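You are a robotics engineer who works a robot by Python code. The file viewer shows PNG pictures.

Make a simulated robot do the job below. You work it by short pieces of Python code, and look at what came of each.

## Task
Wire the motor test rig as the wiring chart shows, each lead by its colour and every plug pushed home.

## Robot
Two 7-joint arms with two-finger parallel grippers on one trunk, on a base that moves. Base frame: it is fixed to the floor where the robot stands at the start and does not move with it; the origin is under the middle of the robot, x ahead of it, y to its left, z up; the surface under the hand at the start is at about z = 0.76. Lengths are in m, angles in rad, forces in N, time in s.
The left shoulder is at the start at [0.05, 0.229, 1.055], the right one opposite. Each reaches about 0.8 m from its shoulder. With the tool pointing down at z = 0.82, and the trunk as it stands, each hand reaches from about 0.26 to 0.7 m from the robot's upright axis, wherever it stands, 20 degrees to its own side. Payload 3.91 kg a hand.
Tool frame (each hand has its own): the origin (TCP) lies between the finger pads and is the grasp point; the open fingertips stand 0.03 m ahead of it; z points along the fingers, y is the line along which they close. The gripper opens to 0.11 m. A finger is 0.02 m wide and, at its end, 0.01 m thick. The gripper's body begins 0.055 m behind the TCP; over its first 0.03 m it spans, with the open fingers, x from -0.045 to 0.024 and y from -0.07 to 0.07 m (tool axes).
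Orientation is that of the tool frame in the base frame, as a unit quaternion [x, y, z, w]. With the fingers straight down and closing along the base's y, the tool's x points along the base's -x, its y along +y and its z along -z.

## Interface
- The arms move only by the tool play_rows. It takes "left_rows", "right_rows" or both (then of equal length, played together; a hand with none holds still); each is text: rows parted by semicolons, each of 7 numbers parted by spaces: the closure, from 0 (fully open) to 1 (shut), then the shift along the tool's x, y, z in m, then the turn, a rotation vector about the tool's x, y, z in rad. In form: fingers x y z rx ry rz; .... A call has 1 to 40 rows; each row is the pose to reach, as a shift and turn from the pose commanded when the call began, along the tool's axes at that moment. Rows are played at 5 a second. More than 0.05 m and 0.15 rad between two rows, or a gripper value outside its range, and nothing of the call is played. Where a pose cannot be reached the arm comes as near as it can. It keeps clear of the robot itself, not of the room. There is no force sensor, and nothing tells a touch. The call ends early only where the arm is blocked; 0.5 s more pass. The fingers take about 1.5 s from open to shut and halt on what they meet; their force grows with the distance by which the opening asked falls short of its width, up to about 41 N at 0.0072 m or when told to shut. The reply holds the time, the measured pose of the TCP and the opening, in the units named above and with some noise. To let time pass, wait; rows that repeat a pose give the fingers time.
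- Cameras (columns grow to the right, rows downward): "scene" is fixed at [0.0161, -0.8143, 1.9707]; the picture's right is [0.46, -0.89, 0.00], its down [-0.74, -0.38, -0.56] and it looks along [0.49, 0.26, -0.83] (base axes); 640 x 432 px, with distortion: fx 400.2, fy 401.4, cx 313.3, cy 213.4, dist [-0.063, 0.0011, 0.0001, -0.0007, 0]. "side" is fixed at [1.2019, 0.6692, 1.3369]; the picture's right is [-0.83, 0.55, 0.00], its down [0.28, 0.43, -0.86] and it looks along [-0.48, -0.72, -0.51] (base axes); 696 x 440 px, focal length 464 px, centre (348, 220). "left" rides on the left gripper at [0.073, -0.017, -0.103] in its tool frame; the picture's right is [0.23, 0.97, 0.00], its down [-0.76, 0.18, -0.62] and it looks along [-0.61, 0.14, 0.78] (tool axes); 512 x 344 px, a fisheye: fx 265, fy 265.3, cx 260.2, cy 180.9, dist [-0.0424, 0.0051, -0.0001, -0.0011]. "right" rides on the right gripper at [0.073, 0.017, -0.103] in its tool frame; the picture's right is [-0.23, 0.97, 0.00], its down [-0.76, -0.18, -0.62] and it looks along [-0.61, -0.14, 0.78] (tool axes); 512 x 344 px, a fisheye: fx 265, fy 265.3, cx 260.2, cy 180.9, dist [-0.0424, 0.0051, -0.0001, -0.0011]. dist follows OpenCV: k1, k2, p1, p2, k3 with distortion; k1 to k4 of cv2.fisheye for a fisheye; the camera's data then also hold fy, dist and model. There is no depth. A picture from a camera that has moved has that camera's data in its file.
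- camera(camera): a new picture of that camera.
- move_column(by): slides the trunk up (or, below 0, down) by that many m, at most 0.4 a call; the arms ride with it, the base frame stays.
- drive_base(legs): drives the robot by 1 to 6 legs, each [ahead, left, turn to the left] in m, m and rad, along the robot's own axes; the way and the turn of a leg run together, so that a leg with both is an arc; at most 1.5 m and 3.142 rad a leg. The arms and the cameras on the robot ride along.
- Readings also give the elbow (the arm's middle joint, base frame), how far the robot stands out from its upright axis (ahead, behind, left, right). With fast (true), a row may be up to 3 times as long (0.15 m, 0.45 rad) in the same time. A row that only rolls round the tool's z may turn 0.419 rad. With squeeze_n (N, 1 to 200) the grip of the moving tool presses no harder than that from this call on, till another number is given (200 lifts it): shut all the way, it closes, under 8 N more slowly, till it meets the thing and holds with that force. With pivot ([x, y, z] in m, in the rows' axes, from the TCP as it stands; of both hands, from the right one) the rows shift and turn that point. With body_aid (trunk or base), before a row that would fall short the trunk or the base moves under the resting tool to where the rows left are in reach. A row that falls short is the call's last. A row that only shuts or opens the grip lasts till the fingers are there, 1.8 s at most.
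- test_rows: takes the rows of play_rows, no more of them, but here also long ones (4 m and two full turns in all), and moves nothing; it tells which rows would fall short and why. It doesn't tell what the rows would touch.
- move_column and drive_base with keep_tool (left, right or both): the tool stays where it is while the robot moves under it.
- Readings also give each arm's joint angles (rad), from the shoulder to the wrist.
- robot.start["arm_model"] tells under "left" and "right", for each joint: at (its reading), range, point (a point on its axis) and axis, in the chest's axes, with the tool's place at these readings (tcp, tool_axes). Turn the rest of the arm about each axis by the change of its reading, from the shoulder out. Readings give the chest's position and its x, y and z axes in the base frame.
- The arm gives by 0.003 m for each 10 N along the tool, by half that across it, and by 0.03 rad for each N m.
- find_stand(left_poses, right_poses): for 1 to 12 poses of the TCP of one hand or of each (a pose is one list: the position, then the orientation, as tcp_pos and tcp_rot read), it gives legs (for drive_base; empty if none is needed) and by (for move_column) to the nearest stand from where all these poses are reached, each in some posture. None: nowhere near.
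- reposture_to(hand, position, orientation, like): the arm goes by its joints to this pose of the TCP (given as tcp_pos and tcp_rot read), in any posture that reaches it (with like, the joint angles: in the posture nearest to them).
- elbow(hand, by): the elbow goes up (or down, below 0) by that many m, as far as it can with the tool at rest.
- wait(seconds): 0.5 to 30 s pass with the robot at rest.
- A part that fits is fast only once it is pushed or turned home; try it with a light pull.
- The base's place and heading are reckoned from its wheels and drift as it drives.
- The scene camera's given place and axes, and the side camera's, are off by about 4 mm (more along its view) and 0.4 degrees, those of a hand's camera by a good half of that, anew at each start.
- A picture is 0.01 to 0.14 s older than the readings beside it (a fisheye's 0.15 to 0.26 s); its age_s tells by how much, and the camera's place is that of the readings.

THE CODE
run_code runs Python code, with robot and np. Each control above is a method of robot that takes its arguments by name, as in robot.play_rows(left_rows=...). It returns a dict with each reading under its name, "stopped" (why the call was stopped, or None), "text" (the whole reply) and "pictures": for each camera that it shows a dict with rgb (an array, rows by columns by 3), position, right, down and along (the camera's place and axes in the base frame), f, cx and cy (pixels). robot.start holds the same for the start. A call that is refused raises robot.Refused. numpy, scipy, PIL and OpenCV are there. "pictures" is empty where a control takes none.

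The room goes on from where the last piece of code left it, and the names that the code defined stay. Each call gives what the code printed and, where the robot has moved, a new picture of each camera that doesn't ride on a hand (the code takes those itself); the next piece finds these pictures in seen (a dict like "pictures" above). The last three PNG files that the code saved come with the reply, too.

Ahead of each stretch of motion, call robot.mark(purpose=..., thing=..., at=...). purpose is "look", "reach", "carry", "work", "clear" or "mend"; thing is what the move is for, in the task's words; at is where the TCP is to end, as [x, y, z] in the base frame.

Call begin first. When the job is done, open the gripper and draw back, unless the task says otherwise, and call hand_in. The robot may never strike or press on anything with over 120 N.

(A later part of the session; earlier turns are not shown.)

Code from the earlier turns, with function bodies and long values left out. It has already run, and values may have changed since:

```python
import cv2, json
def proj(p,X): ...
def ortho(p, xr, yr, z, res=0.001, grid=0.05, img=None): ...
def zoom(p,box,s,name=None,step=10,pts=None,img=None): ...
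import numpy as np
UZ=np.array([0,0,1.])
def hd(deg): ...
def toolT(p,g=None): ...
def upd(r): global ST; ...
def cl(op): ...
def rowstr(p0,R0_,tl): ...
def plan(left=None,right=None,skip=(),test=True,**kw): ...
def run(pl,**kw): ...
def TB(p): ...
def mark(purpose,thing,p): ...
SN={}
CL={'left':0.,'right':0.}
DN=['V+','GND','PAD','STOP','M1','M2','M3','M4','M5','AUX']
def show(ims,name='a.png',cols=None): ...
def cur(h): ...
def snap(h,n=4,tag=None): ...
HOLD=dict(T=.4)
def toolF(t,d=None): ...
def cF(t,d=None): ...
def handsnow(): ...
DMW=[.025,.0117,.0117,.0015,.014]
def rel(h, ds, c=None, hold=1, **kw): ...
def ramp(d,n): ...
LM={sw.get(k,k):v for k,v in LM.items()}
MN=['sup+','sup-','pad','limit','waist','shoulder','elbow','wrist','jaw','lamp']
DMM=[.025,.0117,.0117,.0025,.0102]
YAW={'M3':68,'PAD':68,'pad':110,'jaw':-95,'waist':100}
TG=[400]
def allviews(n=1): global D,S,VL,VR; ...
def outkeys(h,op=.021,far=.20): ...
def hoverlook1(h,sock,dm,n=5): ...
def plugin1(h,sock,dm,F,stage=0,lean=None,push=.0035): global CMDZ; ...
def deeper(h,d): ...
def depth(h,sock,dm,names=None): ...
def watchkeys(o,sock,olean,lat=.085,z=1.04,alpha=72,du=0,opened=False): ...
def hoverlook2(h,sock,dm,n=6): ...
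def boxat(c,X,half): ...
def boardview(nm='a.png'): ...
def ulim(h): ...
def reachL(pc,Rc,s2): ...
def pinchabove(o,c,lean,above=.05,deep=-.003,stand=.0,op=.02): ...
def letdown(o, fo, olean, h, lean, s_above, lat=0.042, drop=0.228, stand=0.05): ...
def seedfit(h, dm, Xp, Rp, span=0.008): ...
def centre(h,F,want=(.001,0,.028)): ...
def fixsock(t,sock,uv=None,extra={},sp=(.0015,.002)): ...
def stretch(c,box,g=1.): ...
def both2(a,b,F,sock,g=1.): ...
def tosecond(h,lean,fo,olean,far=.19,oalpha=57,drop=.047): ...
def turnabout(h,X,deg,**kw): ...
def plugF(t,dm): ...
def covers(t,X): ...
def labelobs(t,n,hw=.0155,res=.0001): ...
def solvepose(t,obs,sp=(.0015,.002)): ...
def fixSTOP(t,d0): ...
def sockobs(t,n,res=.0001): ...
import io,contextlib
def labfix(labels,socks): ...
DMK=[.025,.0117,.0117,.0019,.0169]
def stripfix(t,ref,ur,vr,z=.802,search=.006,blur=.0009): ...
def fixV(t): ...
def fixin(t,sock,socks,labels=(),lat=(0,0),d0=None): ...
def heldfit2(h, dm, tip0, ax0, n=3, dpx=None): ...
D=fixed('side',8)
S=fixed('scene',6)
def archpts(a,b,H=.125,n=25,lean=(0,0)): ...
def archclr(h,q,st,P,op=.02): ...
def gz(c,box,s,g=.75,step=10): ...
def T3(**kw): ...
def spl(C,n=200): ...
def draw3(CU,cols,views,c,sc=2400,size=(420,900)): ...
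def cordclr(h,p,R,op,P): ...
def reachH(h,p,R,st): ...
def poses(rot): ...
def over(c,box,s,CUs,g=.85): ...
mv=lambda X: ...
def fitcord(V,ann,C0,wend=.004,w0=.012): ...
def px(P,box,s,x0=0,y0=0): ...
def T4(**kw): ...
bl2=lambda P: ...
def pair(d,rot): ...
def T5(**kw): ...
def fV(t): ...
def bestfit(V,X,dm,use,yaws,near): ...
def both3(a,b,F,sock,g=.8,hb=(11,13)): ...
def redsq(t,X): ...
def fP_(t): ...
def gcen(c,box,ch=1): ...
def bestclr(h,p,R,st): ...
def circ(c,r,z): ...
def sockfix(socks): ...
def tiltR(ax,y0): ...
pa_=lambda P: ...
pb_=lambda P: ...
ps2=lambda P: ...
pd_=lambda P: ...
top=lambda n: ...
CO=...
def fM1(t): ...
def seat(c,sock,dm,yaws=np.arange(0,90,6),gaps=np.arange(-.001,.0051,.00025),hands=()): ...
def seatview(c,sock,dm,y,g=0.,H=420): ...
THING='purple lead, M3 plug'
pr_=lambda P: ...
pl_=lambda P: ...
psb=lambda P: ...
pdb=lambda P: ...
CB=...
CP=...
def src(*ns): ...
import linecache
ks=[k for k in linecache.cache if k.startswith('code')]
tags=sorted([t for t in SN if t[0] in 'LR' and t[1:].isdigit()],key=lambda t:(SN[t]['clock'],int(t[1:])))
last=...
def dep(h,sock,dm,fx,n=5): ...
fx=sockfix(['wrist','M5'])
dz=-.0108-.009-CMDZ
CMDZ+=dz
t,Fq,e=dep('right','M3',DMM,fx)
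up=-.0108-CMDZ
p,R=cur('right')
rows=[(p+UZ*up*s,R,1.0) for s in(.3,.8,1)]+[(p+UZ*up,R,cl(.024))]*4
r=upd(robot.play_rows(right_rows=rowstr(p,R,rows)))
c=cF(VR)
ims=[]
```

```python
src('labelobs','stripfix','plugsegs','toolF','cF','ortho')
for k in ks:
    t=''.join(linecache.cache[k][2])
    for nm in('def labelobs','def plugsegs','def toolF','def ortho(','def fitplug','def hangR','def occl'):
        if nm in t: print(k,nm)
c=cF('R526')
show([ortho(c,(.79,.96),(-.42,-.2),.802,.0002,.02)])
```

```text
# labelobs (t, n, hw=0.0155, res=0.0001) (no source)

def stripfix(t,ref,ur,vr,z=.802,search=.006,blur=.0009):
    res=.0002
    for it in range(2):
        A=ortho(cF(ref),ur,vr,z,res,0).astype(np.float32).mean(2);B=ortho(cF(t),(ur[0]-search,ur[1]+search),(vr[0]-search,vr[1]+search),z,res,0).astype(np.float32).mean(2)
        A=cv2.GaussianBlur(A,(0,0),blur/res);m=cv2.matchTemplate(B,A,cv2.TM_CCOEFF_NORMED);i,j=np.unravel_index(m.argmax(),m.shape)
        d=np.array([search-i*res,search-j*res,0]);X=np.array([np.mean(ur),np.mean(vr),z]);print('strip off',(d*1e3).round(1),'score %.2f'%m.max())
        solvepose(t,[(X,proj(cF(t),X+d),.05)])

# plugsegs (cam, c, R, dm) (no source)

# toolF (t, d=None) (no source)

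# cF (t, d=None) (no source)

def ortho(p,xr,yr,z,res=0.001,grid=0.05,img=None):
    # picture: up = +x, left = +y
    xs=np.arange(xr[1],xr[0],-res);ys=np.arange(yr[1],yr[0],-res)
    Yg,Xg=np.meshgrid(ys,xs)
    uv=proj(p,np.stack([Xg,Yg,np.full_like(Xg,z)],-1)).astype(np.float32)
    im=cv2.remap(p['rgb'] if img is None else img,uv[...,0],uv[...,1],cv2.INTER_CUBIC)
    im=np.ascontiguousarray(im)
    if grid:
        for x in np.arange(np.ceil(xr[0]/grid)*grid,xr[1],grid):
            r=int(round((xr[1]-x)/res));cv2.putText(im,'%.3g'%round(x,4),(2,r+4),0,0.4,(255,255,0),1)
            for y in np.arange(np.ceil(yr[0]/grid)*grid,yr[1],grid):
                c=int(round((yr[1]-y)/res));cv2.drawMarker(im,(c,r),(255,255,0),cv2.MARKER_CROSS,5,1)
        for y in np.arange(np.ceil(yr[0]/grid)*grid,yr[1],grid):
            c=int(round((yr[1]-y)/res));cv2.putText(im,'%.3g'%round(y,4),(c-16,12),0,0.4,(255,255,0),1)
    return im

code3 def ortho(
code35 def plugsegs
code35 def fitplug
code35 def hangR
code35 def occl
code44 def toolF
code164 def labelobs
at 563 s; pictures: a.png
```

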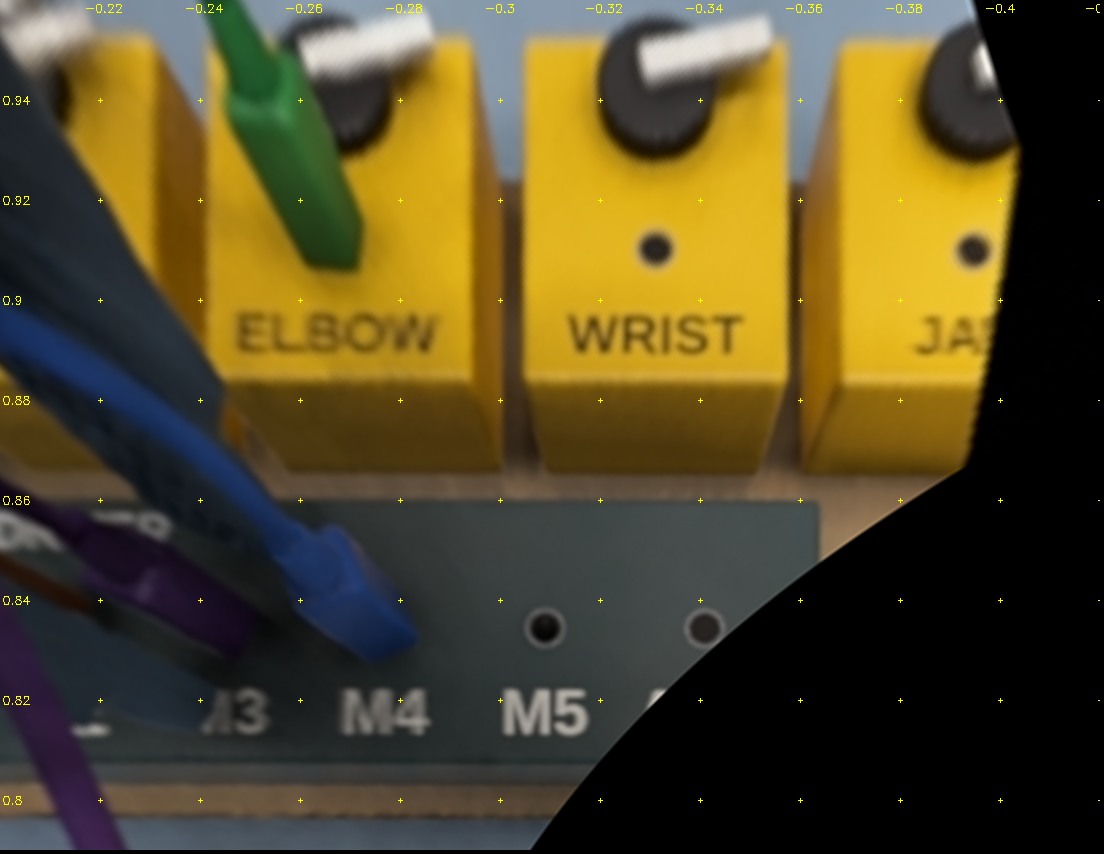

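```python
for k in('code35','code44','code164'):
    t=''.join(linecache.cache[k][2])
    for nm in('def labelobs','def plugsegs','def toolF','def cF','def hangR','def occl','def fitplug'):
        if nm in t:
            i=t.index(nm);L=t[i:].split('\n');o=[L[0]]
            for l in L[1:]:
                if l and not l.startswith(' '): break
                o.append(l)
            print('\n'.join(o));print()
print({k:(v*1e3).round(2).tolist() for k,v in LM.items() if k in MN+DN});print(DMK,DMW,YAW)
```

```text
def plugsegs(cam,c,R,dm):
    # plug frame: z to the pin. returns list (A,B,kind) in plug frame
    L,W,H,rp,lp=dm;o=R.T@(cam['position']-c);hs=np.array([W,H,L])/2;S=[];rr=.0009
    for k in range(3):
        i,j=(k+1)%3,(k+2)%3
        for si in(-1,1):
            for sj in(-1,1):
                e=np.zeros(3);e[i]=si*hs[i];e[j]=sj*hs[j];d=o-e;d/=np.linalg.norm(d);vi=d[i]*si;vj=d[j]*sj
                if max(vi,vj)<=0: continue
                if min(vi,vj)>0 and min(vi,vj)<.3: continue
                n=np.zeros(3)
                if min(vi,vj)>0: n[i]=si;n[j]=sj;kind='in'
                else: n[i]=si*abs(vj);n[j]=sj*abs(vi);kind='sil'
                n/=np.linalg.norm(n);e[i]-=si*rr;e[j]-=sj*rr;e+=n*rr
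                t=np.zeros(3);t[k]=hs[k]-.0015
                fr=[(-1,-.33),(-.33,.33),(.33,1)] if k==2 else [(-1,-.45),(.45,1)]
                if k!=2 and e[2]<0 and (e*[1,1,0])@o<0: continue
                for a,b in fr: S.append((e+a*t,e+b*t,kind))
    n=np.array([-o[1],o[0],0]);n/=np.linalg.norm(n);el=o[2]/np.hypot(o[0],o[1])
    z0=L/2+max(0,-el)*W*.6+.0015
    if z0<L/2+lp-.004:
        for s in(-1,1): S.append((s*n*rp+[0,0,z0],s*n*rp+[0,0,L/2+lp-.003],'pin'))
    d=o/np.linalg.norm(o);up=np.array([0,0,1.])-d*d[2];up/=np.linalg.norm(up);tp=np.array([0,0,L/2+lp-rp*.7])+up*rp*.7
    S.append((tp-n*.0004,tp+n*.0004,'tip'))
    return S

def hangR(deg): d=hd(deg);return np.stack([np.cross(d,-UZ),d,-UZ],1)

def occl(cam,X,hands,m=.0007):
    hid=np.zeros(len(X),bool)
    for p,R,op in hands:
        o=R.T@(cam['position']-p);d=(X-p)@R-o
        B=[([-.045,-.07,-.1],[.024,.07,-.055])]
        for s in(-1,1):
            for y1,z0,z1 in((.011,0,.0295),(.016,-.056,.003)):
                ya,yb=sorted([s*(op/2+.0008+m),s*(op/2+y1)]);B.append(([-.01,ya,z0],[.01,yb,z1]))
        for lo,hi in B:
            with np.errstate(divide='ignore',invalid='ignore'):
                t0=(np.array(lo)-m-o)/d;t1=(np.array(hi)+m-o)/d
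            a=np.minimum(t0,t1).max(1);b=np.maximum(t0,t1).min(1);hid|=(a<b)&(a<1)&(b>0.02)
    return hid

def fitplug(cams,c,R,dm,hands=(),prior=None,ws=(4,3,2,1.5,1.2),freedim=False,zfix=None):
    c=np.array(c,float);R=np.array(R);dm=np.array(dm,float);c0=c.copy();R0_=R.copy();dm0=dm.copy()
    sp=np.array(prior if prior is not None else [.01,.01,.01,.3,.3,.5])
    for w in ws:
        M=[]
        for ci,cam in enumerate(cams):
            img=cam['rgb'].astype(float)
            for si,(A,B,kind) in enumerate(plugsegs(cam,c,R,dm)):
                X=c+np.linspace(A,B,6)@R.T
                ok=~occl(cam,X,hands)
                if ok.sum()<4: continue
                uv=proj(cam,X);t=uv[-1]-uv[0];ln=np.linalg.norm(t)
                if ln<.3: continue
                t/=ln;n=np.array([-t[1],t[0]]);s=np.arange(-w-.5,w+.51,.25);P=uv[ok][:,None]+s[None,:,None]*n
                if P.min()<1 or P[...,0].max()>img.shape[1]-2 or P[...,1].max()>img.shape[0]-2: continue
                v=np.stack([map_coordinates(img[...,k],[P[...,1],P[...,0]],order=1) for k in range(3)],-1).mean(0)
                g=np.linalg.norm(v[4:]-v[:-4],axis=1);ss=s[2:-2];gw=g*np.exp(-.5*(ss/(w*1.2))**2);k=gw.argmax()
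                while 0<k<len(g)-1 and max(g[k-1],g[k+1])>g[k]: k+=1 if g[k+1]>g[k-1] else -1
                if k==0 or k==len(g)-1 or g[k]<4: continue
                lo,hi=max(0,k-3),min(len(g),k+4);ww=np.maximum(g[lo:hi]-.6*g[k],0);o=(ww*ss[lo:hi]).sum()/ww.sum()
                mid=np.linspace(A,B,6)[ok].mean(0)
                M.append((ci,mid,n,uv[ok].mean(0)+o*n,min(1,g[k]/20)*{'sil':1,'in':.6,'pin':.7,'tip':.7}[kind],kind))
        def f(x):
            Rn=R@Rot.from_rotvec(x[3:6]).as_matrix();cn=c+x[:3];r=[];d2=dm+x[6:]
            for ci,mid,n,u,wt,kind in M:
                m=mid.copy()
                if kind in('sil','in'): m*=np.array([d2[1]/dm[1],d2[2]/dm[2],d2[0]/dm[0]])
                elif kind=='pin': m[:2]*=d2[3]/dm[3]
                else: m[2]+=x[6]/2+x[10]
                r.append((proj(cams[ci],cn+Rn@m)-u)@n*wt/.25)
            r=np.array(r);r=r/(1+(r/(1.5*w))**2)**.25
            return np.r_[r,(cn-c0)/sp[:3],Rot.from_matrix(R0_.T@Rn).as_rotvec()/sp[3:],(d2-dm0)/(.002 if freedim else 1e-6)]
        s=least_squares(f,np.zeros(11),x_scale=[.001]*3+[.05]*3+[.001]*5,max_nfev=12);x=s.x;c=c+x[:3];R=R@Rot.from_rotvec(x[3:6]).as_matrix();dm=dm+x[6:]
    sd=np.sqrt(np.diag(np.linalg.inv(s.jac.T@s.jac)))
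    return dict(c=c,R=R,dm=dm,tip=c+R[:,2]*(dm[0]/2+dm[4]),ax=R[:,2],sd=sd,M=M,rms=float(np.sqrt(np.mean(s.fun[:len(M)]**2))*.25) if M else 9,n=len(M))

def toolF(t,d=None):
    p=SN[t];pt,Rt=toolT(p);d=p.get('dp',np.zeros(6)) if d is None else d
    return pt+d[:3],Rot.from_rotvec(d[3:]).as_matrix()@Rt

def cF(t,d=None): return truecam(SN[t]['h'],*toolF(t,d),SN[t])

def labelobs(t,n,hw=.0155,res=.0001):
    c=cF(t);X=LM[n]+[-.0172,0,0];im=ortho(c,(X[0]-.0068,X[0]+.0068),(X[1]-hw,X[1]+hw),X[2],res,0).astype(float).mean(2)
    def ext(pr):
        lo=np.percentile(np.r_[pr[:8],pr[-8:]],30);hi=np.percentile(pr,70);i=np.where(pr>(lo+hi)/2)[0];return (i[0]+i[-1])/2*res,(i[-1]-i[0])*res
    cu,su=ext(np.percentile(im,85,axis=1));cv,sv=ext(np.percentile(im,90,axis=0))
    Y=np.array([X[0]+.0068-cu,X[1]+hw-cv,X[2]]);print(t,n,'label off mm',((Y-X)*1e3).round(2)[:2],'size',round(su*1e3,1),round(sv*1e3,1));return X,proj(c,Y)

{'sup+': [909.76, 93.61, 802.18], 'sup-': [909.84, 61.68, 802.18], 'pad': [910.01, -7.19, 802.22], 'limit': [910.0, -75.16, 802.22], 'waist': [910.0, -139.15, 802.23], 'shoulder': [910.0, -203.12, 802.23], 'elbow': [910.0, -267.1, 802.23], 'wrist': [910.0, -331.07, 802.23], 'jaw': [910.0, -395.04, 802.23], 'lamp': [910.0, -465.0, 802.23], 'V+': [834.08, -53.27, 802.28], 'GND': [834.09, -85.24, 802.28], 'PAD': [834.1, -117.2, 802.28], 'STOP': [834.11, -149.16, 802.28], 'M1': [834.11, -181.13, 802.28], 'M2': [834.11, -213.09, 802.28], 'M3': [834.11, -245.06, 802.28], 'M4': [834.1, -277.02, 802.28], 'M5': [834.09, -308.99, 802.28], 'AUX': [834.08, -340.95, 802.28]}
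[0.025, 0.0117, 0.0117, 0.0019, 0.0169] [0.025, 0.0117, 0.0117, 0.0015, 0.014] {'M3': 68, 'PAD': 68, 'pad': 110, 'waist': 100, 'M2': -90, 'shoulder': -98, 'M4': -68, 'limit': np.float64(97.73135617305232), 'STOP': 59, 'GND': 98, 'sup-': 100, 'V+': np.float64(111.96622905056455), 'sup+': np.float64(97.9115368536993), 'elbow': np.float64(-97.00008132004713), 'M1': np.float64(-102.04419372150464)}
at 563 s; pictures: none, as the robot has not moved
```

```python
PAT={'M5s':(LM['M5'],.005,.005),'AUXs':(LM['AUX'],.0045,.0045),'wrs':(LM['wrist'],.005,.005),'jaws':(LM['jaw'],.004,.004),
 'M4l':(LM['M4']+[-.0172,0,0],.006,.011),'M5l':(LM['M5']+[-.0172,0,0],.006,.011),'M3l':(LM['M3']+[-.0172,-.005,0],.006,.0045),'ELl':(LM['elbow']+[-.017,-.005,0],.006,.016),'WRl':(LM['wrist']+[-.017,0,0],.006,.019)}
def patch(c,X,hu,hv,res=.0002): return ortho(c,(X[0]-hu,X[0]+hu),(X[1]-hv,X[1]+hv),X[2],res,0).astype(np.float32).mean(2)
def relreg(t,ref,pats,quiet=True):
    for it in range(2):
        ob=[]
        for n in pats:
            X,hu,hv=PAT[n];A=patch(cF(ref),X,hu,hv);B=patch(cF(t),X,hu+.002,hv+.002)
            if B.min()<1 and (B<2).mean()>.25: continue
            m=cv2.matchTemplate(B,A,cv2.TM_CCOEFF_NORMED);i,j=np.unravel_index(m.argmax(),m.shape)
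            if m.max()<.85 or min(i,j)==0 or i==m.shape[0]-1 or j==m.shape[1]-1: continue
            di=.5*(m[i-1,j]-m[i+1,j])/(m[i-1,j]-2*m[i,j]+m[i+1,j]);dj=.5*(m[i,j-1]-m[i,j+1])/(m[i,j-1]-2*m[i,j]+m[i,j+1])
            d=np.array([.002-(i+di)*.0002,.002-(j+dj)*.0002,0]);ob.append((X,proj(cF(t),X+d),.08))
        with contextlib.redirect_stdout(io.StringIO()) as o: solvepose(t,ob,sp=(.002,.004))
    print(o.getvalue().strip())
def face(c,sock,yaw,zr=(-.006,.034),res=.0001,hw=.009):
    # picture of the plug's face that looks most toward the camera
    o=c['position']-LM[sock];ds=[hd(yaw+90*k) for k in range(4)];d=max(ds,key=lambda d:d@o);s=np.cross(UZ,d)
    zs_=np.arange(zr[1],zr[0],-res);xs=np.arange(-hw,hw,res);Xg=LM[sock]+d*.00585+xs[None,:,None]*s+zs_[:,None,None]*UZ
    uv=proj(c,Xg).astype(np.float32);im=cv2.remap(c['rgb'],uv[...,0],uv[...,1],cv2.INTER_CUBIC);el=np.degrees(np.arctan2(o[2],d@o))
    return im,zs_,el
def faceim(c,sock,yaw,lab,g=.6):
    im,zs_,el=face(c,sock,yaw);im=(255*(im/max(1,im.max()))**g).astype(np.uint8);im=cv2.resize(im,None,fx=1.5,fy=1.5)
    for z in(0,.025):
        y=int((zs_[0]-z)/.0001*1.5);cv2.line(im,(0,y),(60,y),(0,255,255),1);cv2.line(im,(210,y),(270,y),(0,255,255),1)
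    cv2.putText(im,lab+' %.0f'%el,(4,14),0,.5,(255,255,0),1);return im
# absolute pose of the reference from four sockets
for it in range(2):
    with contextlib.redirect_stdout(io.StringIO()) as o: solvepose('R526',[sockobs('R526',n) for n in('M5','wrist','AUX','jaw')]+[(*labelobs('R526',n,hw=.013),.25) for n in()],sp=(.002,.004))
print(o.getvalue())
for n in('M4','M5'): labelobs('R526',n,hw=.013)
for t in['R520','R521','R522','R523','R524','R525']: relreg(t,'R526',PAT)
show([faceim(cF(t),'M3',68,t) for t in['R520','R521','R522','R523','R524','R525','R526']],cols=7)
show([faceim(cF(t),'M4',22,t) for t in['R520','R521','R522','R523','R524','R525','R526']],'b.png',cols=7)
```

```text
R526 M5 socket off mm [-0.1   0.01]
R526 wrist socket off mm [ 0.11 -0.11]
R526 AUX socket off mm [0.08 0.01]
R526 jaw socket off mm [-0.08  0.11]
R526 [-1.6  1.2  0.5 -2.5  0.8 -0. ] [[-0.16, 0.11], [0.19, -0.01], [0.1, -0.13], [-0.13, 0.01]]

R526 M4 label off mm [0.45 0.  ] size 8.7 17.0
R526 M5 label off mm [ 0.4 -0.1] size 9.0 16.6
R520 [-0.7  0.4 -0.1 -2.   2.7  1. ] [[-0.05, -0.1], [0.01, 0.41], [-0.07, -0.04], [0.0, -0.09], [0.05, -0.03], [0.03, -0.09], [0.11, -0.04], [-0.05, 0.01], [-0.05, -0.03]]
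R521 [-1.5  0.7  0.  -2.5  3.   0.5] [[0.04, -0.07], [-0.06, 0.21], [-0.03, -0.02], [-0.03, -0.05], [-0.03, -0.06], [0.06, -0.06], [0.02, 0.05], [0.02, 0.02], [0.01, -0.03]]
R522 [-1.8  0.1 -0.3 -1.8  1.8 -1.4] [[0.02, -0.1], [-0.01, 0.41], [-0.09, -0.04], [-0.0, -0.06], [-0.03, -0.07], [0.06, -0.13], [0.1, 0.04], [-0.03, 0.0], [-0.04, -0.06]]
R523 [-1.6 -0.3  0.3 -1.5  1.7 -1.4] [[-0.01, -0.08], [-0.01, 0.44], [-0.06, -0.03], [-0.02, -0.09], [0.03, -0.1], [0.05, -0.15], [0.08, 0.05], [-0.06, 0.01], [-0.02, -0.05]]
R524 [-1.7 -0.3  0.3 -2.3  2.  -1. ] [[0.02, -0.13], [-0.02, 0.49], [-0.06, -0.04], [-0.03, -0.1], [0.01, -0.08], [0.05, -0.14], [0.09, 0.04], [-0.05, 0.02], [-0.03, -0.05]]
R525 [-1.7 -0.3  0.4 -1.9  1.7 -0.9] [[-0.04, -0.07], [-0.0, 0.41], [-0.05, -0.03], [-0.02, -0.07], [0.04, -0.1], [0.07, -0.14], [0.07, 0.05], [-0.06, 0.01], [-0.03, -0.06]]
at 563 s; pictures: a.png, b.png
```

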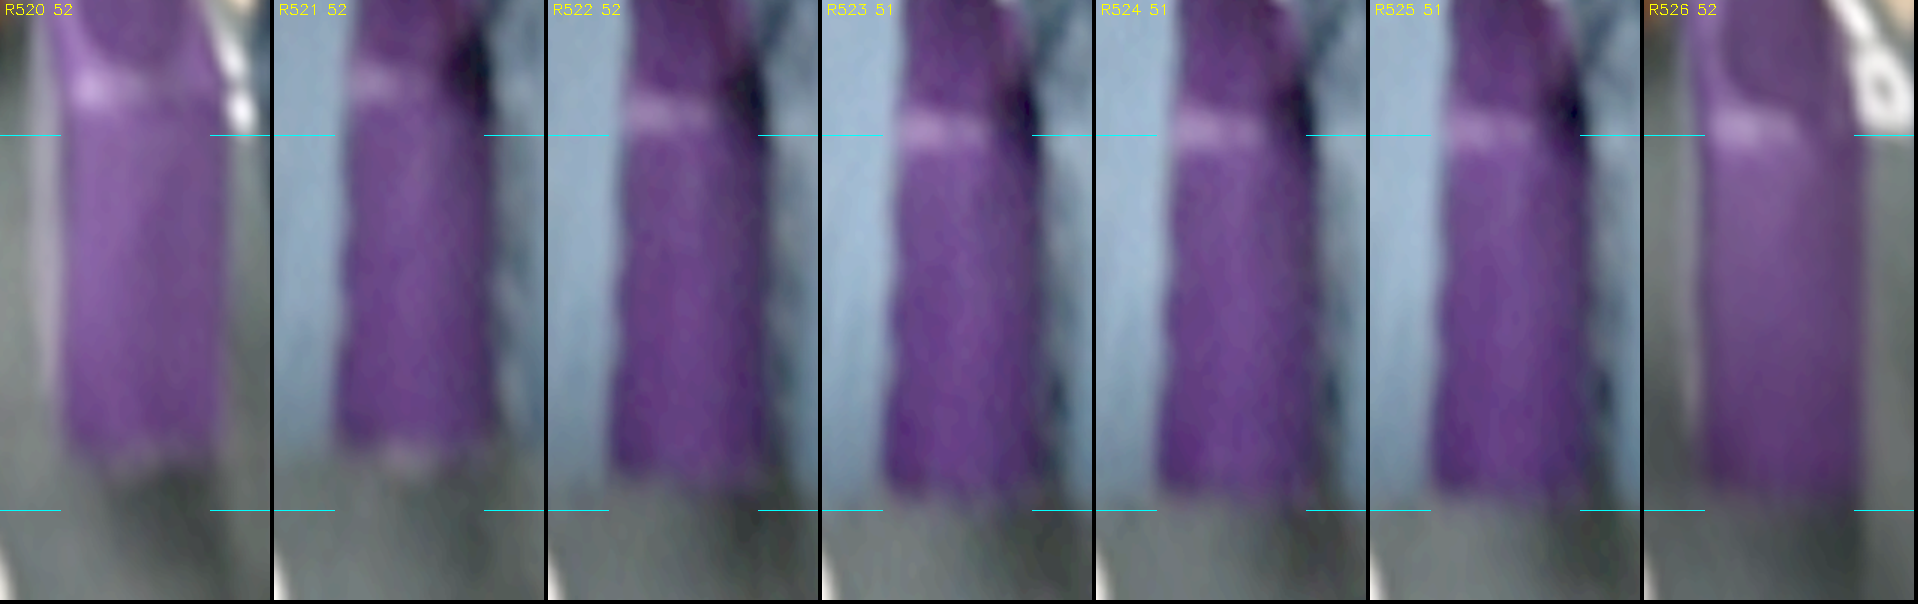

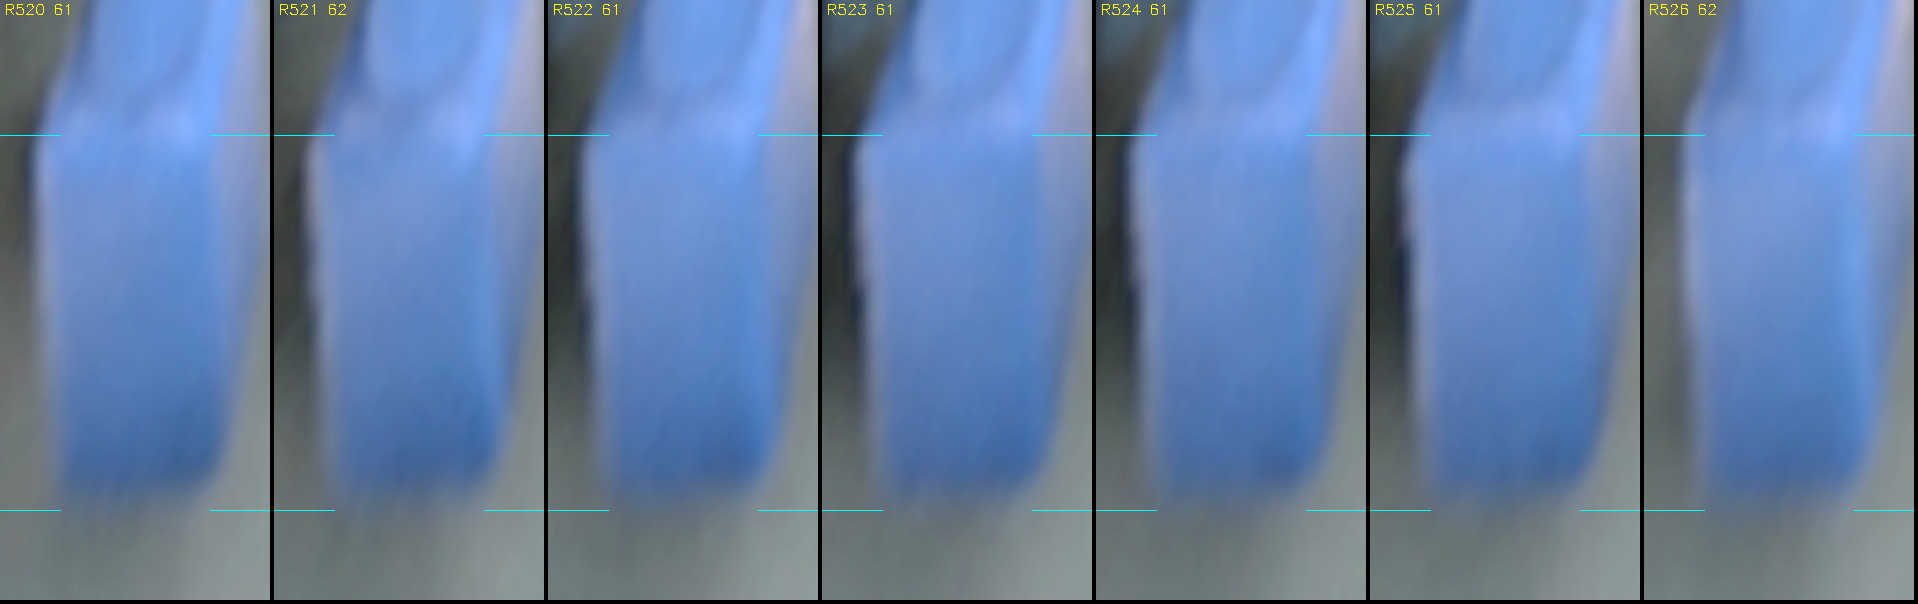

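```python
show([faceim(cF('R526'),'elbow',83,'elbow'),faceim(cF('R526'),'M3',68,'M3'),faceim(cF('R526'),'M4',22,'M4')],cols=3)
for nm,C in(('CB',CB),('CO',CO),('CP',CP)): print(nm,np.array(C).round(3).tolist())
print(cur('right'),cur('left'))
show([zoom(S,(240,90,420,260),4.4,None,20),zoom(D,(185,60,345,250),4,None,20)],'b.png')
```

```text
0.854], [0.895, -0.203, 0.853], [0.897, -0.202, 0.851], [0.898, -0.202, 0.85], [0.9, -0.201, 0.848], [0.901, -0.201, 0.847], [0.903, -0.2, 0.846], [0.904, -0.2, 0.844], [0.906, -0.199, 0.843], [0.907, -0.199, 0.842], [0.909, -0.199, 0.84], [0.911, -0.198, 0.839], [0.912, -0.198, 0.838], [0.914, -0.198, 0.837], [0.915, -0.197, 0.836], [0.917, -0.197, 0.835], [0.919, -0.197, 0.834], [0.92, -0.197, 0.833], [0.922, -0.196, 0.832], [0.924, -0.196, 0.832], [0.925, -0.196, 0.831], [0.927, -0.196, 0.831], [0.929, -0.196, 0.83], [0.93, -0.196, 0.83], [0.932, -0.196, 0.83], [0.934, -0.196, 0.83], [0.935, -0.196, 0.83], [0.937, -0.196, 0.83], [0.938, -0.196, 0.83], [0.94, -0.196, 0.83], [0.941, -0.196, 0.83], [0.943, -0.196, 0.831], [0.944, -0.196, 0.831], [0.945, -0.196, 0.832], [0.947, -0.196, 0.832], [0.948, -0.196, 0.833], [0.949, -0.196, 0.834], [0.95, -0.196, 0.835], [0.951, -0.196, 0.835], [0.952, -0.196, 0.836], [0.953, -0.196, 0.838], [0.954, -0.196, 0.839], [0.955, -0.196, 0.84], [0.955, -0.196, 0.841], [0.956, -0.196, 0.843], [0.956, -0.195, 0.844], [0.957, -0.195, 0.845], [0.957, -0.195, 0.847], [0.958, -0.195, 0.848], [0.958, -0.195, 0.85], [0.958, -0.195, 0.852], [0.959, -0.194, 0.853], [0.959, -0.194, 0.855], [0.959, -0.194, 0.856], [0.959, -0.194, 0.858], [0.959, -0.194, 0.86], [0.959, -0.193, 0.861], [0.959, -0.193, 0.863], [0.959, -0.193, 0.865], [0.959, -0.192, 0.867], [0.959, -0.192, 0.868], [0.959, -0.192, 0.87], [0.958, -0.191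, 0.871], [0.958, -0.191, 0.873], [0.958, -0.191, 0.875], [0.958, -0.19, 0.876], [0.957, -0.19, 0.878], [0.957, -0.189, 0.879], [0.956, -0.189, 0.88], [0.956, -0.188, 0.882], [0.955, -0.188, 0.883], [0.955, -0.187, 0.884], [0.954, -0.187, 0.886], [0.954, -0.186, 0.887], [0.953, -0.186, 0.888], [0.952, -0.185, 0.889], [0.951, -0.184, 0.89], [0.951, -0.184, 0.891], [0.95, -0.183, 0.892], [0.949, -0.182, 0.893], [0.948, -0.182, 0.894], [0.947, -0.181, 0.895], [0.946, -0.18, 0.895], [0.945, -0.18, 0.896], [0.943, -0.179, 0.896], [0.942, -0.178, 0.897], [0.941, -0.177, 0.897], [0.94, -0.176, 0.897], [0.939, -0.175, 0.898], [0.937, -0.175, 0.898], [0.936, -0.174, 0.898], [0.935, -0.173, 0.898], [0.933, -0.172, 0.897], [0.932, -0.171, 0.897], [0.931, -0.17, 0.897], [0.93, -0.169, 0.896], [0.928, -0.168, 0.896], [0.927, -0.167, 0.895], [0.926, -0.166, 0.894], [0.925, -0.165, 0.893], [0.924, -0.164, 0.892], [0.923, -0.163, 0.891], [0.922, -0.162, 0.89], [0.921, -0.161, 0.889], [0.92, -0.16, 0.887], [0.919, -0.159, 0.885], [0.918, -0.158, 0.884], [0.917, -0.157, 0.882], [0.917, -0.156, 0.88], [0.916, -0.155, 0.878], [0.915, -0.154, 0.876], [0.915, -0.153, 0.873], [0.914, -0.152, 0.871], [0.914, -0.151, 0.869], [0.913, -0.15, 0.866], [0.913, -0.149, 0.864], [0.913, -0.149, 0.861], [0.912, -0.148, 0.858], [0.912, -0.147, 0.855], [0.912, -0.146, 0.853], [0.912, -0.145, 0.85], [0.911, -0.144, 0.847], [0.911, -0.143, 0.844], [0.911, -0.142, 0.841], [0.911, -0.141, 0.838], [0.911, -0.14, 0.835], [0.91, -0.139, 0.832]]
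CP [[0.833, -0.244, 0.833], [0.833, -0.245, 0.835], [0.833, -0.246, 0.836], [0.833, -0.246, 0.838], [0.833, -0.247, 0.84], [0.833, -0.248, 0.842], [0.833, -0.248, 0.844], [0.833, -0.249, 0.845], [0.832, -0.25, 0.847], [0.832, -0.25, 0.849], [0.832, -0.251, 0.851], [0.832, -0.252, 0.852], [0.832, -0.253, 0.854], [0.832, -0.253, 0.856], [0.831, -0.254, 0.857], [0.831, -0.255, 0.859], [0.831, -0.255, 0.86], [0.831, -0.256, 0.861], [0.83, -0.257, 0.863], [0.83, -0.258, 0.864], [0.829, -0.259, 0.865], [0.829, -0.259, 0.866], [0.828, -0.26, 0.868], [0.828, -0.261, 0.869], [0.827, -0.262, 0.87], [0.826, -0.263, 0.87], [0.826, -0.263, 0.871], [0.825, -0.264, 0.872], [0.824, -0.265, 0.873], [0.823, -0.266, 0.873], [0.823, -0.267, 0.874], [0.822, -0.268, 0.874], [0.821, -0.269, 0.875], [0.82, -0.27, 0.875], [0.819, -0.27, 0.875], [0.817, -0.271, 0.876], [0.816, -0.272, 0.876], [0.815, -0.273, 0.876], [0.814, -0.274, 0.876], [0.813, -0.274, 0.876], [0.811, -0.275, 0.876], [0.81, -0.276, 0.876], [0.808, -0.277, 0.876], [0.807, -0.277, 0.876], [0.805, -0.278, 0.875], [0.804, -0.279, 0.875], [0.802, -0.279, 0.875], [0.801, -0.28, 0.874], [0.799, -0.28, 0.874], [0.797, -0.281, 0.874], [0.795, -0.281, 0.873], [0.793, -0.282, 0.873], [0.792, -0.282, 0.872], [0.79, -0.282, 0.871], [0.788, -0.283, 0.871], [0.786, -0.283, 0.87], [0.784, -0.283, 0.869], [0.782, -0.283, 0.868], [0.78, -0.284, 0.868], [0.779, -0.284, 0.867], [0.777, -0.284, 0.866], [0.775, -0.284, 0.865], [0.773, -0.284, 0.864], [0.771, -0.284, 0.863], [0.769, -0.284, 0.861], [0.767, -0.283, 0.86], [0.765, -0.283, 0.859], [0.764, -0.283, 0.858], [0.762, -0.283, 0.856], [0.76, -0.282, 0.855], [0.758, -0.282, 0.853], [0.757, -0.281, 0.852], [0.755, -0.281, 0.85], [0.754, -0.28, 0.849], [0.752, -0.28, 0.847], [0.751, -0.279, 0.845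], [0.749, -0.279, 0.844], [0.748, -0.278, 0.842], [0.746, -0.278, 0.84], [0.745, -0.277, 0.839], [0.744, -0.276, 0.837], [0.743, -0.276, 0.835], [0.742, -0.275, 0.833], [0.741, -0.275, 0.831], [0.74, -0.274, 0.829], [0.739, -0.273, 0.827], [0.738, -0.273, 0.825], [0.738, -0.272, 0.823], [0.737, -0.272, 0.821], [0.737, -0.271, 0.819], [0.736, -0.271, 0.817], [0.736, -0.27, 0.815], [0.736, -0.27, 0.813], [0.735, -0.27, 0.812], [0.735, -0.269, 0.81], [0.735, -0.269, 0.808], [0.735, -0.269, 0.806], [0.736, -0.268, 0.804], [0.736, -0.268, 0.802], [0.736, -0.268, 0.8], [0.736, -0.268, 0.798], [0.737, -0.268, 0.796], [0.737, -0.268, 0.795], [0.738, -0.268, 0.793], [0.738, -0.268, 0.791], [0.739, -0.269, 0.79], [0.739, -0.269, 0.788], [0.74, -0.269, 0.787], [0.74, -0.27, 0.785], [0.741, -0.27, 0.784], [0.742, -0.271, 0.783], [0.743, -0.272, 0.781], [0.743, -0.272, 0.78], [0.744, -0.273, 0.779], [0.745, -0.274, 0.778], [0.746, -0.275, 0.777], [0.746, -0.276, 0.777], [0.747, -0.277, 0.776], [0.748, -0.278, 0.775], [0.749, -0.28, 0.774], [0.75, -0.281, 0.774], [0.75, -0.282, 0.773], [0.751, -0.284, 0.773], [0.752, -0.285, 0.772], [0.753, -0.287, 0.772], [0.754, -0.288, 0.771], [0.755, -0.29, 0.771], [0.755, -0.291, 0.77], [0.756, -0.293, 0.77], [0.757, -0.295, 0.77], [0.758, -0.296, 0.769], [0.758, -0.298, 0.769], [0.759, -0.3, 0.769], [0.76, -0.302, 0.768], [0.76, -0.303, 0.768], [0.761, -0.305, 0.767], [0.762, -0.307, 0.767], [0.762, -0.309, 0.767], [0.763, -0.311, 0.766], [0.763, -0.313, 0.766], [0.764, -0.315, 0.765], [0.764, -0.316, 0.765], [0.765, -0.318, 0.765], [0.765, -0.32, 0.764], [0.766, -0.322, 0.764], [0.766, -0.324, 0.763], [0.766, -0.326, 0.763], [0.767, -0.328, 0.763], [0.767, -0.33, 0.762], [0.767, -0.332, 0.762], [0.768, -0.334, 0.762], [0.768, -0.336, 0.761], [0.768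, -0.338, 0.761], [0.768, -0.34, 0.761], [0.769, -0.342, 0.761], [0.769, -0.344, 0.76], [0.769, -0.346, 0.76], [0.769, -0.348, 0.76], [0.769, -0.35, 0.76], [0.77, -0.352, 0.76], [0.77, -0.354, 0.76], [0.77, -0.356, 0.76], [0.77, -0.358, 0.759], [0.77, -0.36, 0.759], [0.77, -0.362, 0.759], [0.77, -0.364, 0.759], [0.77, -0.366, 0.759], [0.77, -0.368, 0.759], [0.77, -0.37, 0.759], [0.77, -0.372, 0.759], [0.77, -0.374, 0.759], [0.77, -0.375, 0.76], [0.77, -0.377, 0.76], [0.77, -0.379, 0.76], [0.769, -0.381, 0.76], [0.769, -0.383, 0.76], [0.769, -0.385, 0.76], [0.769, -0.387, 0.76], [0.769, -0.389, 0.76], [0.769, -0.391, 0.761], [0.768, -0.392, 0.761], [0.768, -0.394, 0.761], [0.768, -0.396, 0.761], [0.768, -0.398, 0.761], [0.767, -0.4, 0.762], [0.767, -0.402, 0.762], [0.767, -0.403, 0.762], [0.766, -0.405, 0.762], [0.766, -0.407, 0.763], [0.766, -0.409, 0.763], [0.765, -0.411, 0.763], [0.765, -0.413, 0.764], [0.765, -0.414, 0.764], [0.764, -0.416, 0.764], [0.764, -0.418, 0.764], [0.764, -0.42, 0.765], [0.763, -0.422, 0.765], [0.763, -0.423, 0.765], [0.762, -0.425, 0.766], [0.762, -0.427, 0.766]]
(array([ 0.8347, -0.251 ,  0.8387]), array([[-0.3674, -0.9272,  0.0724],
       [-0.9073,  0.3744,  0.1916],
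       [-0.2047,  0.0047, -0.9788]])) (array([ 0.8528, -0.0757,  1.0796]), array([[ 0.1594,  0.9858, -0.0525],
       [ 0.937 , -0.1678, -0.3063],
       [-0.3108, -0.0004, -0.9505]]))
at 563 s; pictures: a.png, b.png
```

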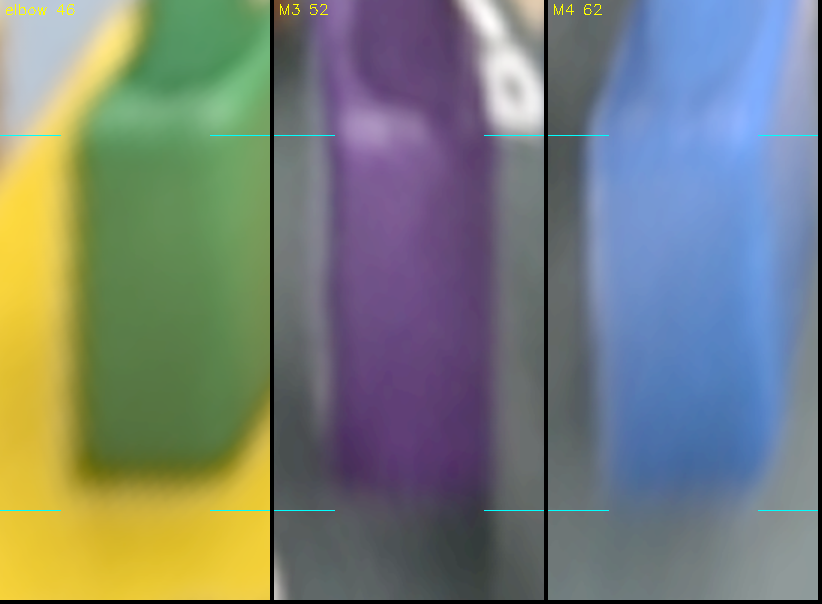

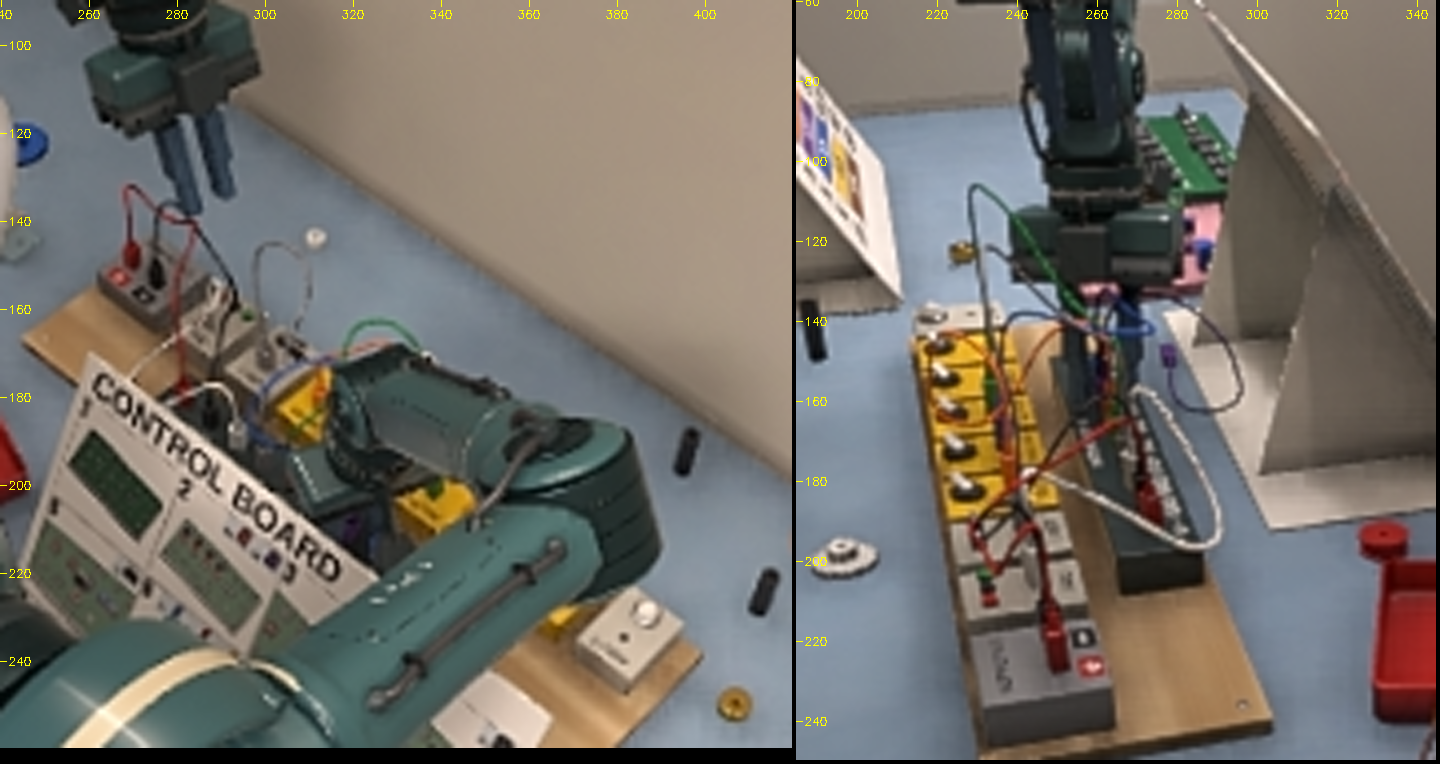

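```python
p,R=cur('right');z=R[:,2]
k=[dict(p=p-z*.03+UZ*.002,v=.06),dict(p=p-z*.135+UZ*.01,v=.11),HOLD]
pl=plan(right=k,test=False)
print(pl['right']['ck'])
mark('clear',THING,k[1]['p']);run(pl)
V=allviews(4)
show([zoom(SN[VR],(0,0,512,344),2,None,50),zoom(SN[VL],(0,0,512,344),2,None,50)],'a.png',1)
boardview('b.png')
```

```text
right rows 13 err 0.0002 arm 0.052 sign row 0 hand 0.024 sign row 0 margin 0.38 j3 qend [ 1.74  0.32 -2.11  1.62  1.7  -0.88  0.11]
arms apart 0.157 row 1; tips 0.215..0.291 end 0.215
{'Q': array([[ 1.4155,  0.1297, -2.1838,  1.2485,  1.616 , -0.717 ,  0.0412],
       [ 1.4308,  0.1384, -2.1829,  1.2699,  1.6156, -0.7218,  0.0498],
       [ 1.4591,  0.1546, -2.1806,  1.3087,  1.6157, -0.7313,  0.0647],
       [ 1.4919,  0.1735, -2.1763,  1.3513,  1.6187, -0.7441,  0.0785],
       [ 1.5363,  0.1992, -2.169 ,  1.4069,  1.6253, -0.7629,  0.0942],
       [ 1.5857,  0.2281, -2.1583,  1.4652,  1.6372, -0.7865,  0.1066],
       [ 1.6336,  0.2566, -2.1455,  1.5178,  1.6535, -0.8123,  0.1138],
       [ 1.6799,  0.2844, -2.1309,  1.5646,  1.6735, -0.8399,  0.1165],
       [ 1.7196,  0.3083, -2.1166,  1.6014,  1.694 , -0.8658,  0.1158],
       [ 1.7364,  0.3185, -2.1101,  1.6163,  1.7034, -0.8773,  0.1149],
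       [ 1.7376,  0.3192, -2.1095,  1.617 ,  1.7043, -0.8783,  0.1145],
       [ 1.7376,  0.3192, -2.1095,  1.617 ,  1.7043, -0.8783,  0.1145],
       [ 1.7376,  0.3192, -2.1095,  1.617 ,  1.7043, -0.8783,  0.1145]]), 'err': np.float64(0.00019737790661649286), 'arm': np.float64(0.051597153390513927), 'hand': np.float64(0.023594376885466704), 'mg': np.float64(0.38183342403936527), 'Pw': array([[[ 0.5072, -0.5053,  1.247 ],
        [ 0.5606, -0.5056,  1.2367],
        [ 0.614 , -0.5058,  1.2263],
        [ 0.6673, -0.5061,  1.2159],
        [ 0.7207, -0.5064,  1.2056],
        [ 0.7357, -0.4736,  1.1785],
        [ 0.7479, -0.447 ,  1.1566],
        [ 0.7601, -0.4204,  1.1348],
        [ 0.7722, -0.3938,  1.1129],
        [ 0.7844, -0.3673,  1.091 ],
        [ 0.7966, -0.3407,  1.0691],
        [ 0.8088, -0.3141,  1.0473],
        [ 0.8209, -0.2875,  1.0254]],

       [[ 0.5075, -0.5061,  1.2484],
        [ 0.561 , -0.5068,  1.2389],
        [ 0.6145, -0.5075,  1.2293],
        [ 0.668 , -0.5083,  1.2198],
        [ 0.7216, -0.509 ,  1.2103],
        [ 0.7364, -0.476 ,  1.1834],
        [ 0.7484, -0.4492,  1.1617],
        [ 0.7604, -0.4224,  1.1399],
        [ 0.7724, -0.3957,  1.1182],
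        [ 0.7845, -0.3689,  1.0965],
        [ 0.7965, -0.3421,  1.0747],
        [ 0.8085, -0.3154,  1.053 ],
        [ 0.8205, -0.2886,  1.0313]],

       [[ 0.5079, -0.5075,  1.2511],
        [ 0.5616, -0.5091,  1.243 ],
        [ 0.6154, -0.5107,  1.235 ],
        [ 0.6691, -0.5123,  1.227 ],
        [ 0.7229, -0.5139,  1.219 ],
        [ 0.7374, -0.4804,  1.1925],
        [ 0.7491, -0.4533,  1.171 ],
        [ 0.7609, -0.4262,  1.1496],
        [ 0.7726, -0.3991,  1.1281],
        [ 0.7844, -0.372 ,  1.1067],
        [ 0.7961, -0.3449,  1.0852],
        [ 0.8079, -0.3178,  1.0638],
        [ 0.8196, -0.2907,  1.0423]],

       [[ 0.5082, -0.5093,  1.2541],
        [ 0.5622, -0.5118,  1.2479],
        [ 0.6161, -0.5144,  1.2416],
        [ 0.6701, -0.517 ,  1.2354],
        [ 0.724 , -0.5196,  1.2292],
        [ 0.7382, -0.4856,  1.2032],
        [ 0.7497, -0.4581,  1.1821],
        [ 0.7613, -0.4306,  1.161 ],
        [ 0.7728, -0.4031,  1.14  ],
        [ 0.7843, -0.3756,  1.1189],
        [ 0.7958, -0.3481,  1.0978],
        [ 0.8073, -0.3206,  1.0768],
        [ 0.8188, -0.2931,  1.0557]],

       [[ 0.5085, -0.5116,  1.2582],
        [ 0.5626, -0.5155,  1.2544],
        [ 0.6166, -0.5195,  1.2506],
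        [ 0.6707, -0.5234,  1.2468],
        [ 0.7248, -0.5274,  1.2429],
        [ 0.7387, -0.4928,  1.2176],
        [ 0.75  , -0.4647,  1.1972],
        [ 0.7613, -0.4367,  1.1767],
        [ 0.7725, -0.4086,  1.1562],
        [ 0.7838, -0.3806,  1.1357],
        [ 0.795 , -0.3525,  1.1152],
        [ 0.8063, -0.3245,  1.0947],
        [ 0.8176, -0.2965,  1.0742]],

       [[ 0.5085, -0.5142,  1.2628],
        [ 0.5625, -0.5197,  1.2617],
        [ 0.6166, -0.5252,  1.2606],
        [ 0.6707, -0.5307,  1.2594],
        [ 0.7248, -0.5362,  1.2583],
        [ 0.7385, -0.5008,  1.2339],
        [ 0.7495, -0.4722,  1.2141],
        [ 0.7606, -0.4435,  1.1944],
        [ 0.7717, -0.4149,  1.1746],
        [ 0.7828, -0.3863,  1.1549],
        [ 0.7939, -0.3576,  1.1352],
        [ 0.805 , -0.329 ,  1.1154],
        [ 0.8161, -0.3004,  1.0957]],

       [[ 0.5081, -0.5168,  1.2673],
        [ 0.562 , -0.5238,  1.2687],
        [ 0.6159, -0.5308,  1.2702],
        [ 0.6698, -0.5378,  1.2716],
        [ 0.7237, -0.5448,  1.273 ],
        [ 0.7373, -0.5088,  1.2497],
        [ 0.7484, -0.4795,  1.2308],
        [ 0.7594, -0.4503,  1.2118],
        [ 0.7705, -0.4211,  1.1929],
        [ 0.7815, -0.3919,  1.174 ],
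        [ 0.7926, -0.3627,  1.1551],
        [ 0.8036, -0.3335,  1.1362],
        [ 0.8146, -0.3043,  1.1173]],

       [[ 0.5076, -0.5194,  1.2715],
        [ 0.5611, -0.5278,  1.2754],
        [ 0.6147, -0.5363,  1.2793],
        [ 0.6682, -0.5448,  1.2833],
        [ 0.7218, -0.5533,  1.2872],
        [ 0.7355, -0.5165,  1.2649],
        [ 0.7466, -0.4867,  1.2469],
        [ 0.7577, -0.457 ,  1.2289],
        [ 0.7688, -0.4272,  1.2109],
        [ 0.7799, -0.3975,  1.1929],
        [ 0.791 , -0.3677,  1.1749],
        [ 0.8021, -0.338 ,  1.1569],
        [ 0.8132, -0.3082,  1.1389]],

       [[ 0.5069, -0.5215,  1.2751],
        [ 0.56  , -0.5313,  1.2811],
        [ 0.6132, -0.541 ,  1.2871],
        [ 0.6663, -0.5508,  1.2931],
        [ 0.7194, -0.5605,  1.2991],
        [ 0.7333, -0.5232,  1.2779],
        [ 0.7445, -0.493 ,  1.2608],
        [ 0.7557, -0.4628,  1.2436],
        [ 0.767 , -0.4325,  1.2265],
        [ 0.7782, -0.4023,  1.2093],
        [ 0.7894, -0.3721,  1.1922],
        [ 0.8006, -0.3419,  1.1751],
        [ 0.8119, -0.3117,  1.1579]],

       [[ 0.5065, -0.5225,  1.2766],
        [ 0.5594, -0.5328,  1.2835],
        [ 0.6124, -0.543 ,  1.2903],
        [ 0.6653, -0.5533,  1.2972],
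        [ 0.7183, -0.5636,  1.3041],
        [ 0.7322, -0.5261,  1.2834],
        [ 0.7435, -0.4956,  1.2666],
        [ 0.7548, -0.4652,  1.2499],
        [ 0.7661, -0.4348,  1.2331],
        [ 0.7773, -0.4044,  1.2164],
        [ 0.7886, -0.374 ,  1.1996],
        [ 0.7999, -0.3436,  1.1829],
        [ 0.8112, -0.3132,  1.1661]],

       [[ 0.5065, -0.5225,  1.2767],
        [ 0.5594, -0.5329,  1.2836],
        [ 0.6123, -0.5432,  1.2906],
        [ 0.6652, -0.5535,  1.2975],
        [ 0.7182, -0.5638,  1.3044],
        [ 0.7321, -0.5263,  1.2838],
        [ 0.7434, -0.4958,  1.2671],
        [ 0.7547, -0.4654,  1.2504],
        [ 0.766 , -0.435 ,  1.2336],
        [ 0.7773, -0.4045,  1.2169],
        [ 0.7886, -0.3741,  1.2002],
        [ 0.7999, -0.3437,  1.1835],
        [ 0.8113, -0.3133,  1.1668]],

       [[ 0.5065, -0.5225,  1.2767],
        [ 0.5594, -0.5329,  1.2836],
        [ 0.6123, -0.5432,  1.2906],
        [ 0.6652, -0.5535,  1.2975],
        [ 0.7182, -0.5638,  1.3044],
        [ 0.7321, -0.5263,  1.2838],
        [ 0.7434, -0.4958,  1.2671],
        [ 0.7547, -0.4654,  1.2504],
        [ 0.766 , -0.435 ,  1.2336],
        [ 0.7773, -0.4045,  1.2169],
        [ 0.7886, -0.3741,  1.2002],
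        [ 0.7999, -0.3437,  1.1835],
        [ 0.8113, -0.3133,  1.1668]],

       [[ 0.5065, -0.5225,  1.2767],
        [ 0.5594, -0.5329,  1.2836],
        [ 0.6123, -0.5432,  1.2906],
        [ 0.6652, -0.5535,  1.2975],
        [ 0.7182, -0.5638,  1.3044],
        [ 0.7321, -0.5263,  1.2838],
        [ 0.7434, -0.4958,  1.2671],
        [ 0.7547, -0.4654,  1.2504],
        [ 0.766 , -0.435 ,  1.2336],
        [ 0.7773, -0.4045,  1.2169],
        [ 0.7886, -0.3741,  1.2002],
        [ 0.7999, -0.3437,  1.1835],
        [ 0.8113, -0.3133,  1.1668]]]), 'r': array([0.06 , 0.06 , 0.06 , 0.06 , 0.075, 0.055, 0.05 , 0.045, 0.04 , 0.04 , 0.04 , 0.04 , 0.053])}
["right joints allow a turn about the tool's z of: [3.142, -3.142]"]
right off target [-1.8  1.5 -1.1] mm [ 0.0013 -0.0031 -0.0019] q [ 1.73  0.32 -2.11  1.62  1.69 -0.87  0.13] op 0.0238
at 565 s; pictures: scene, side, a.png, b.png
```

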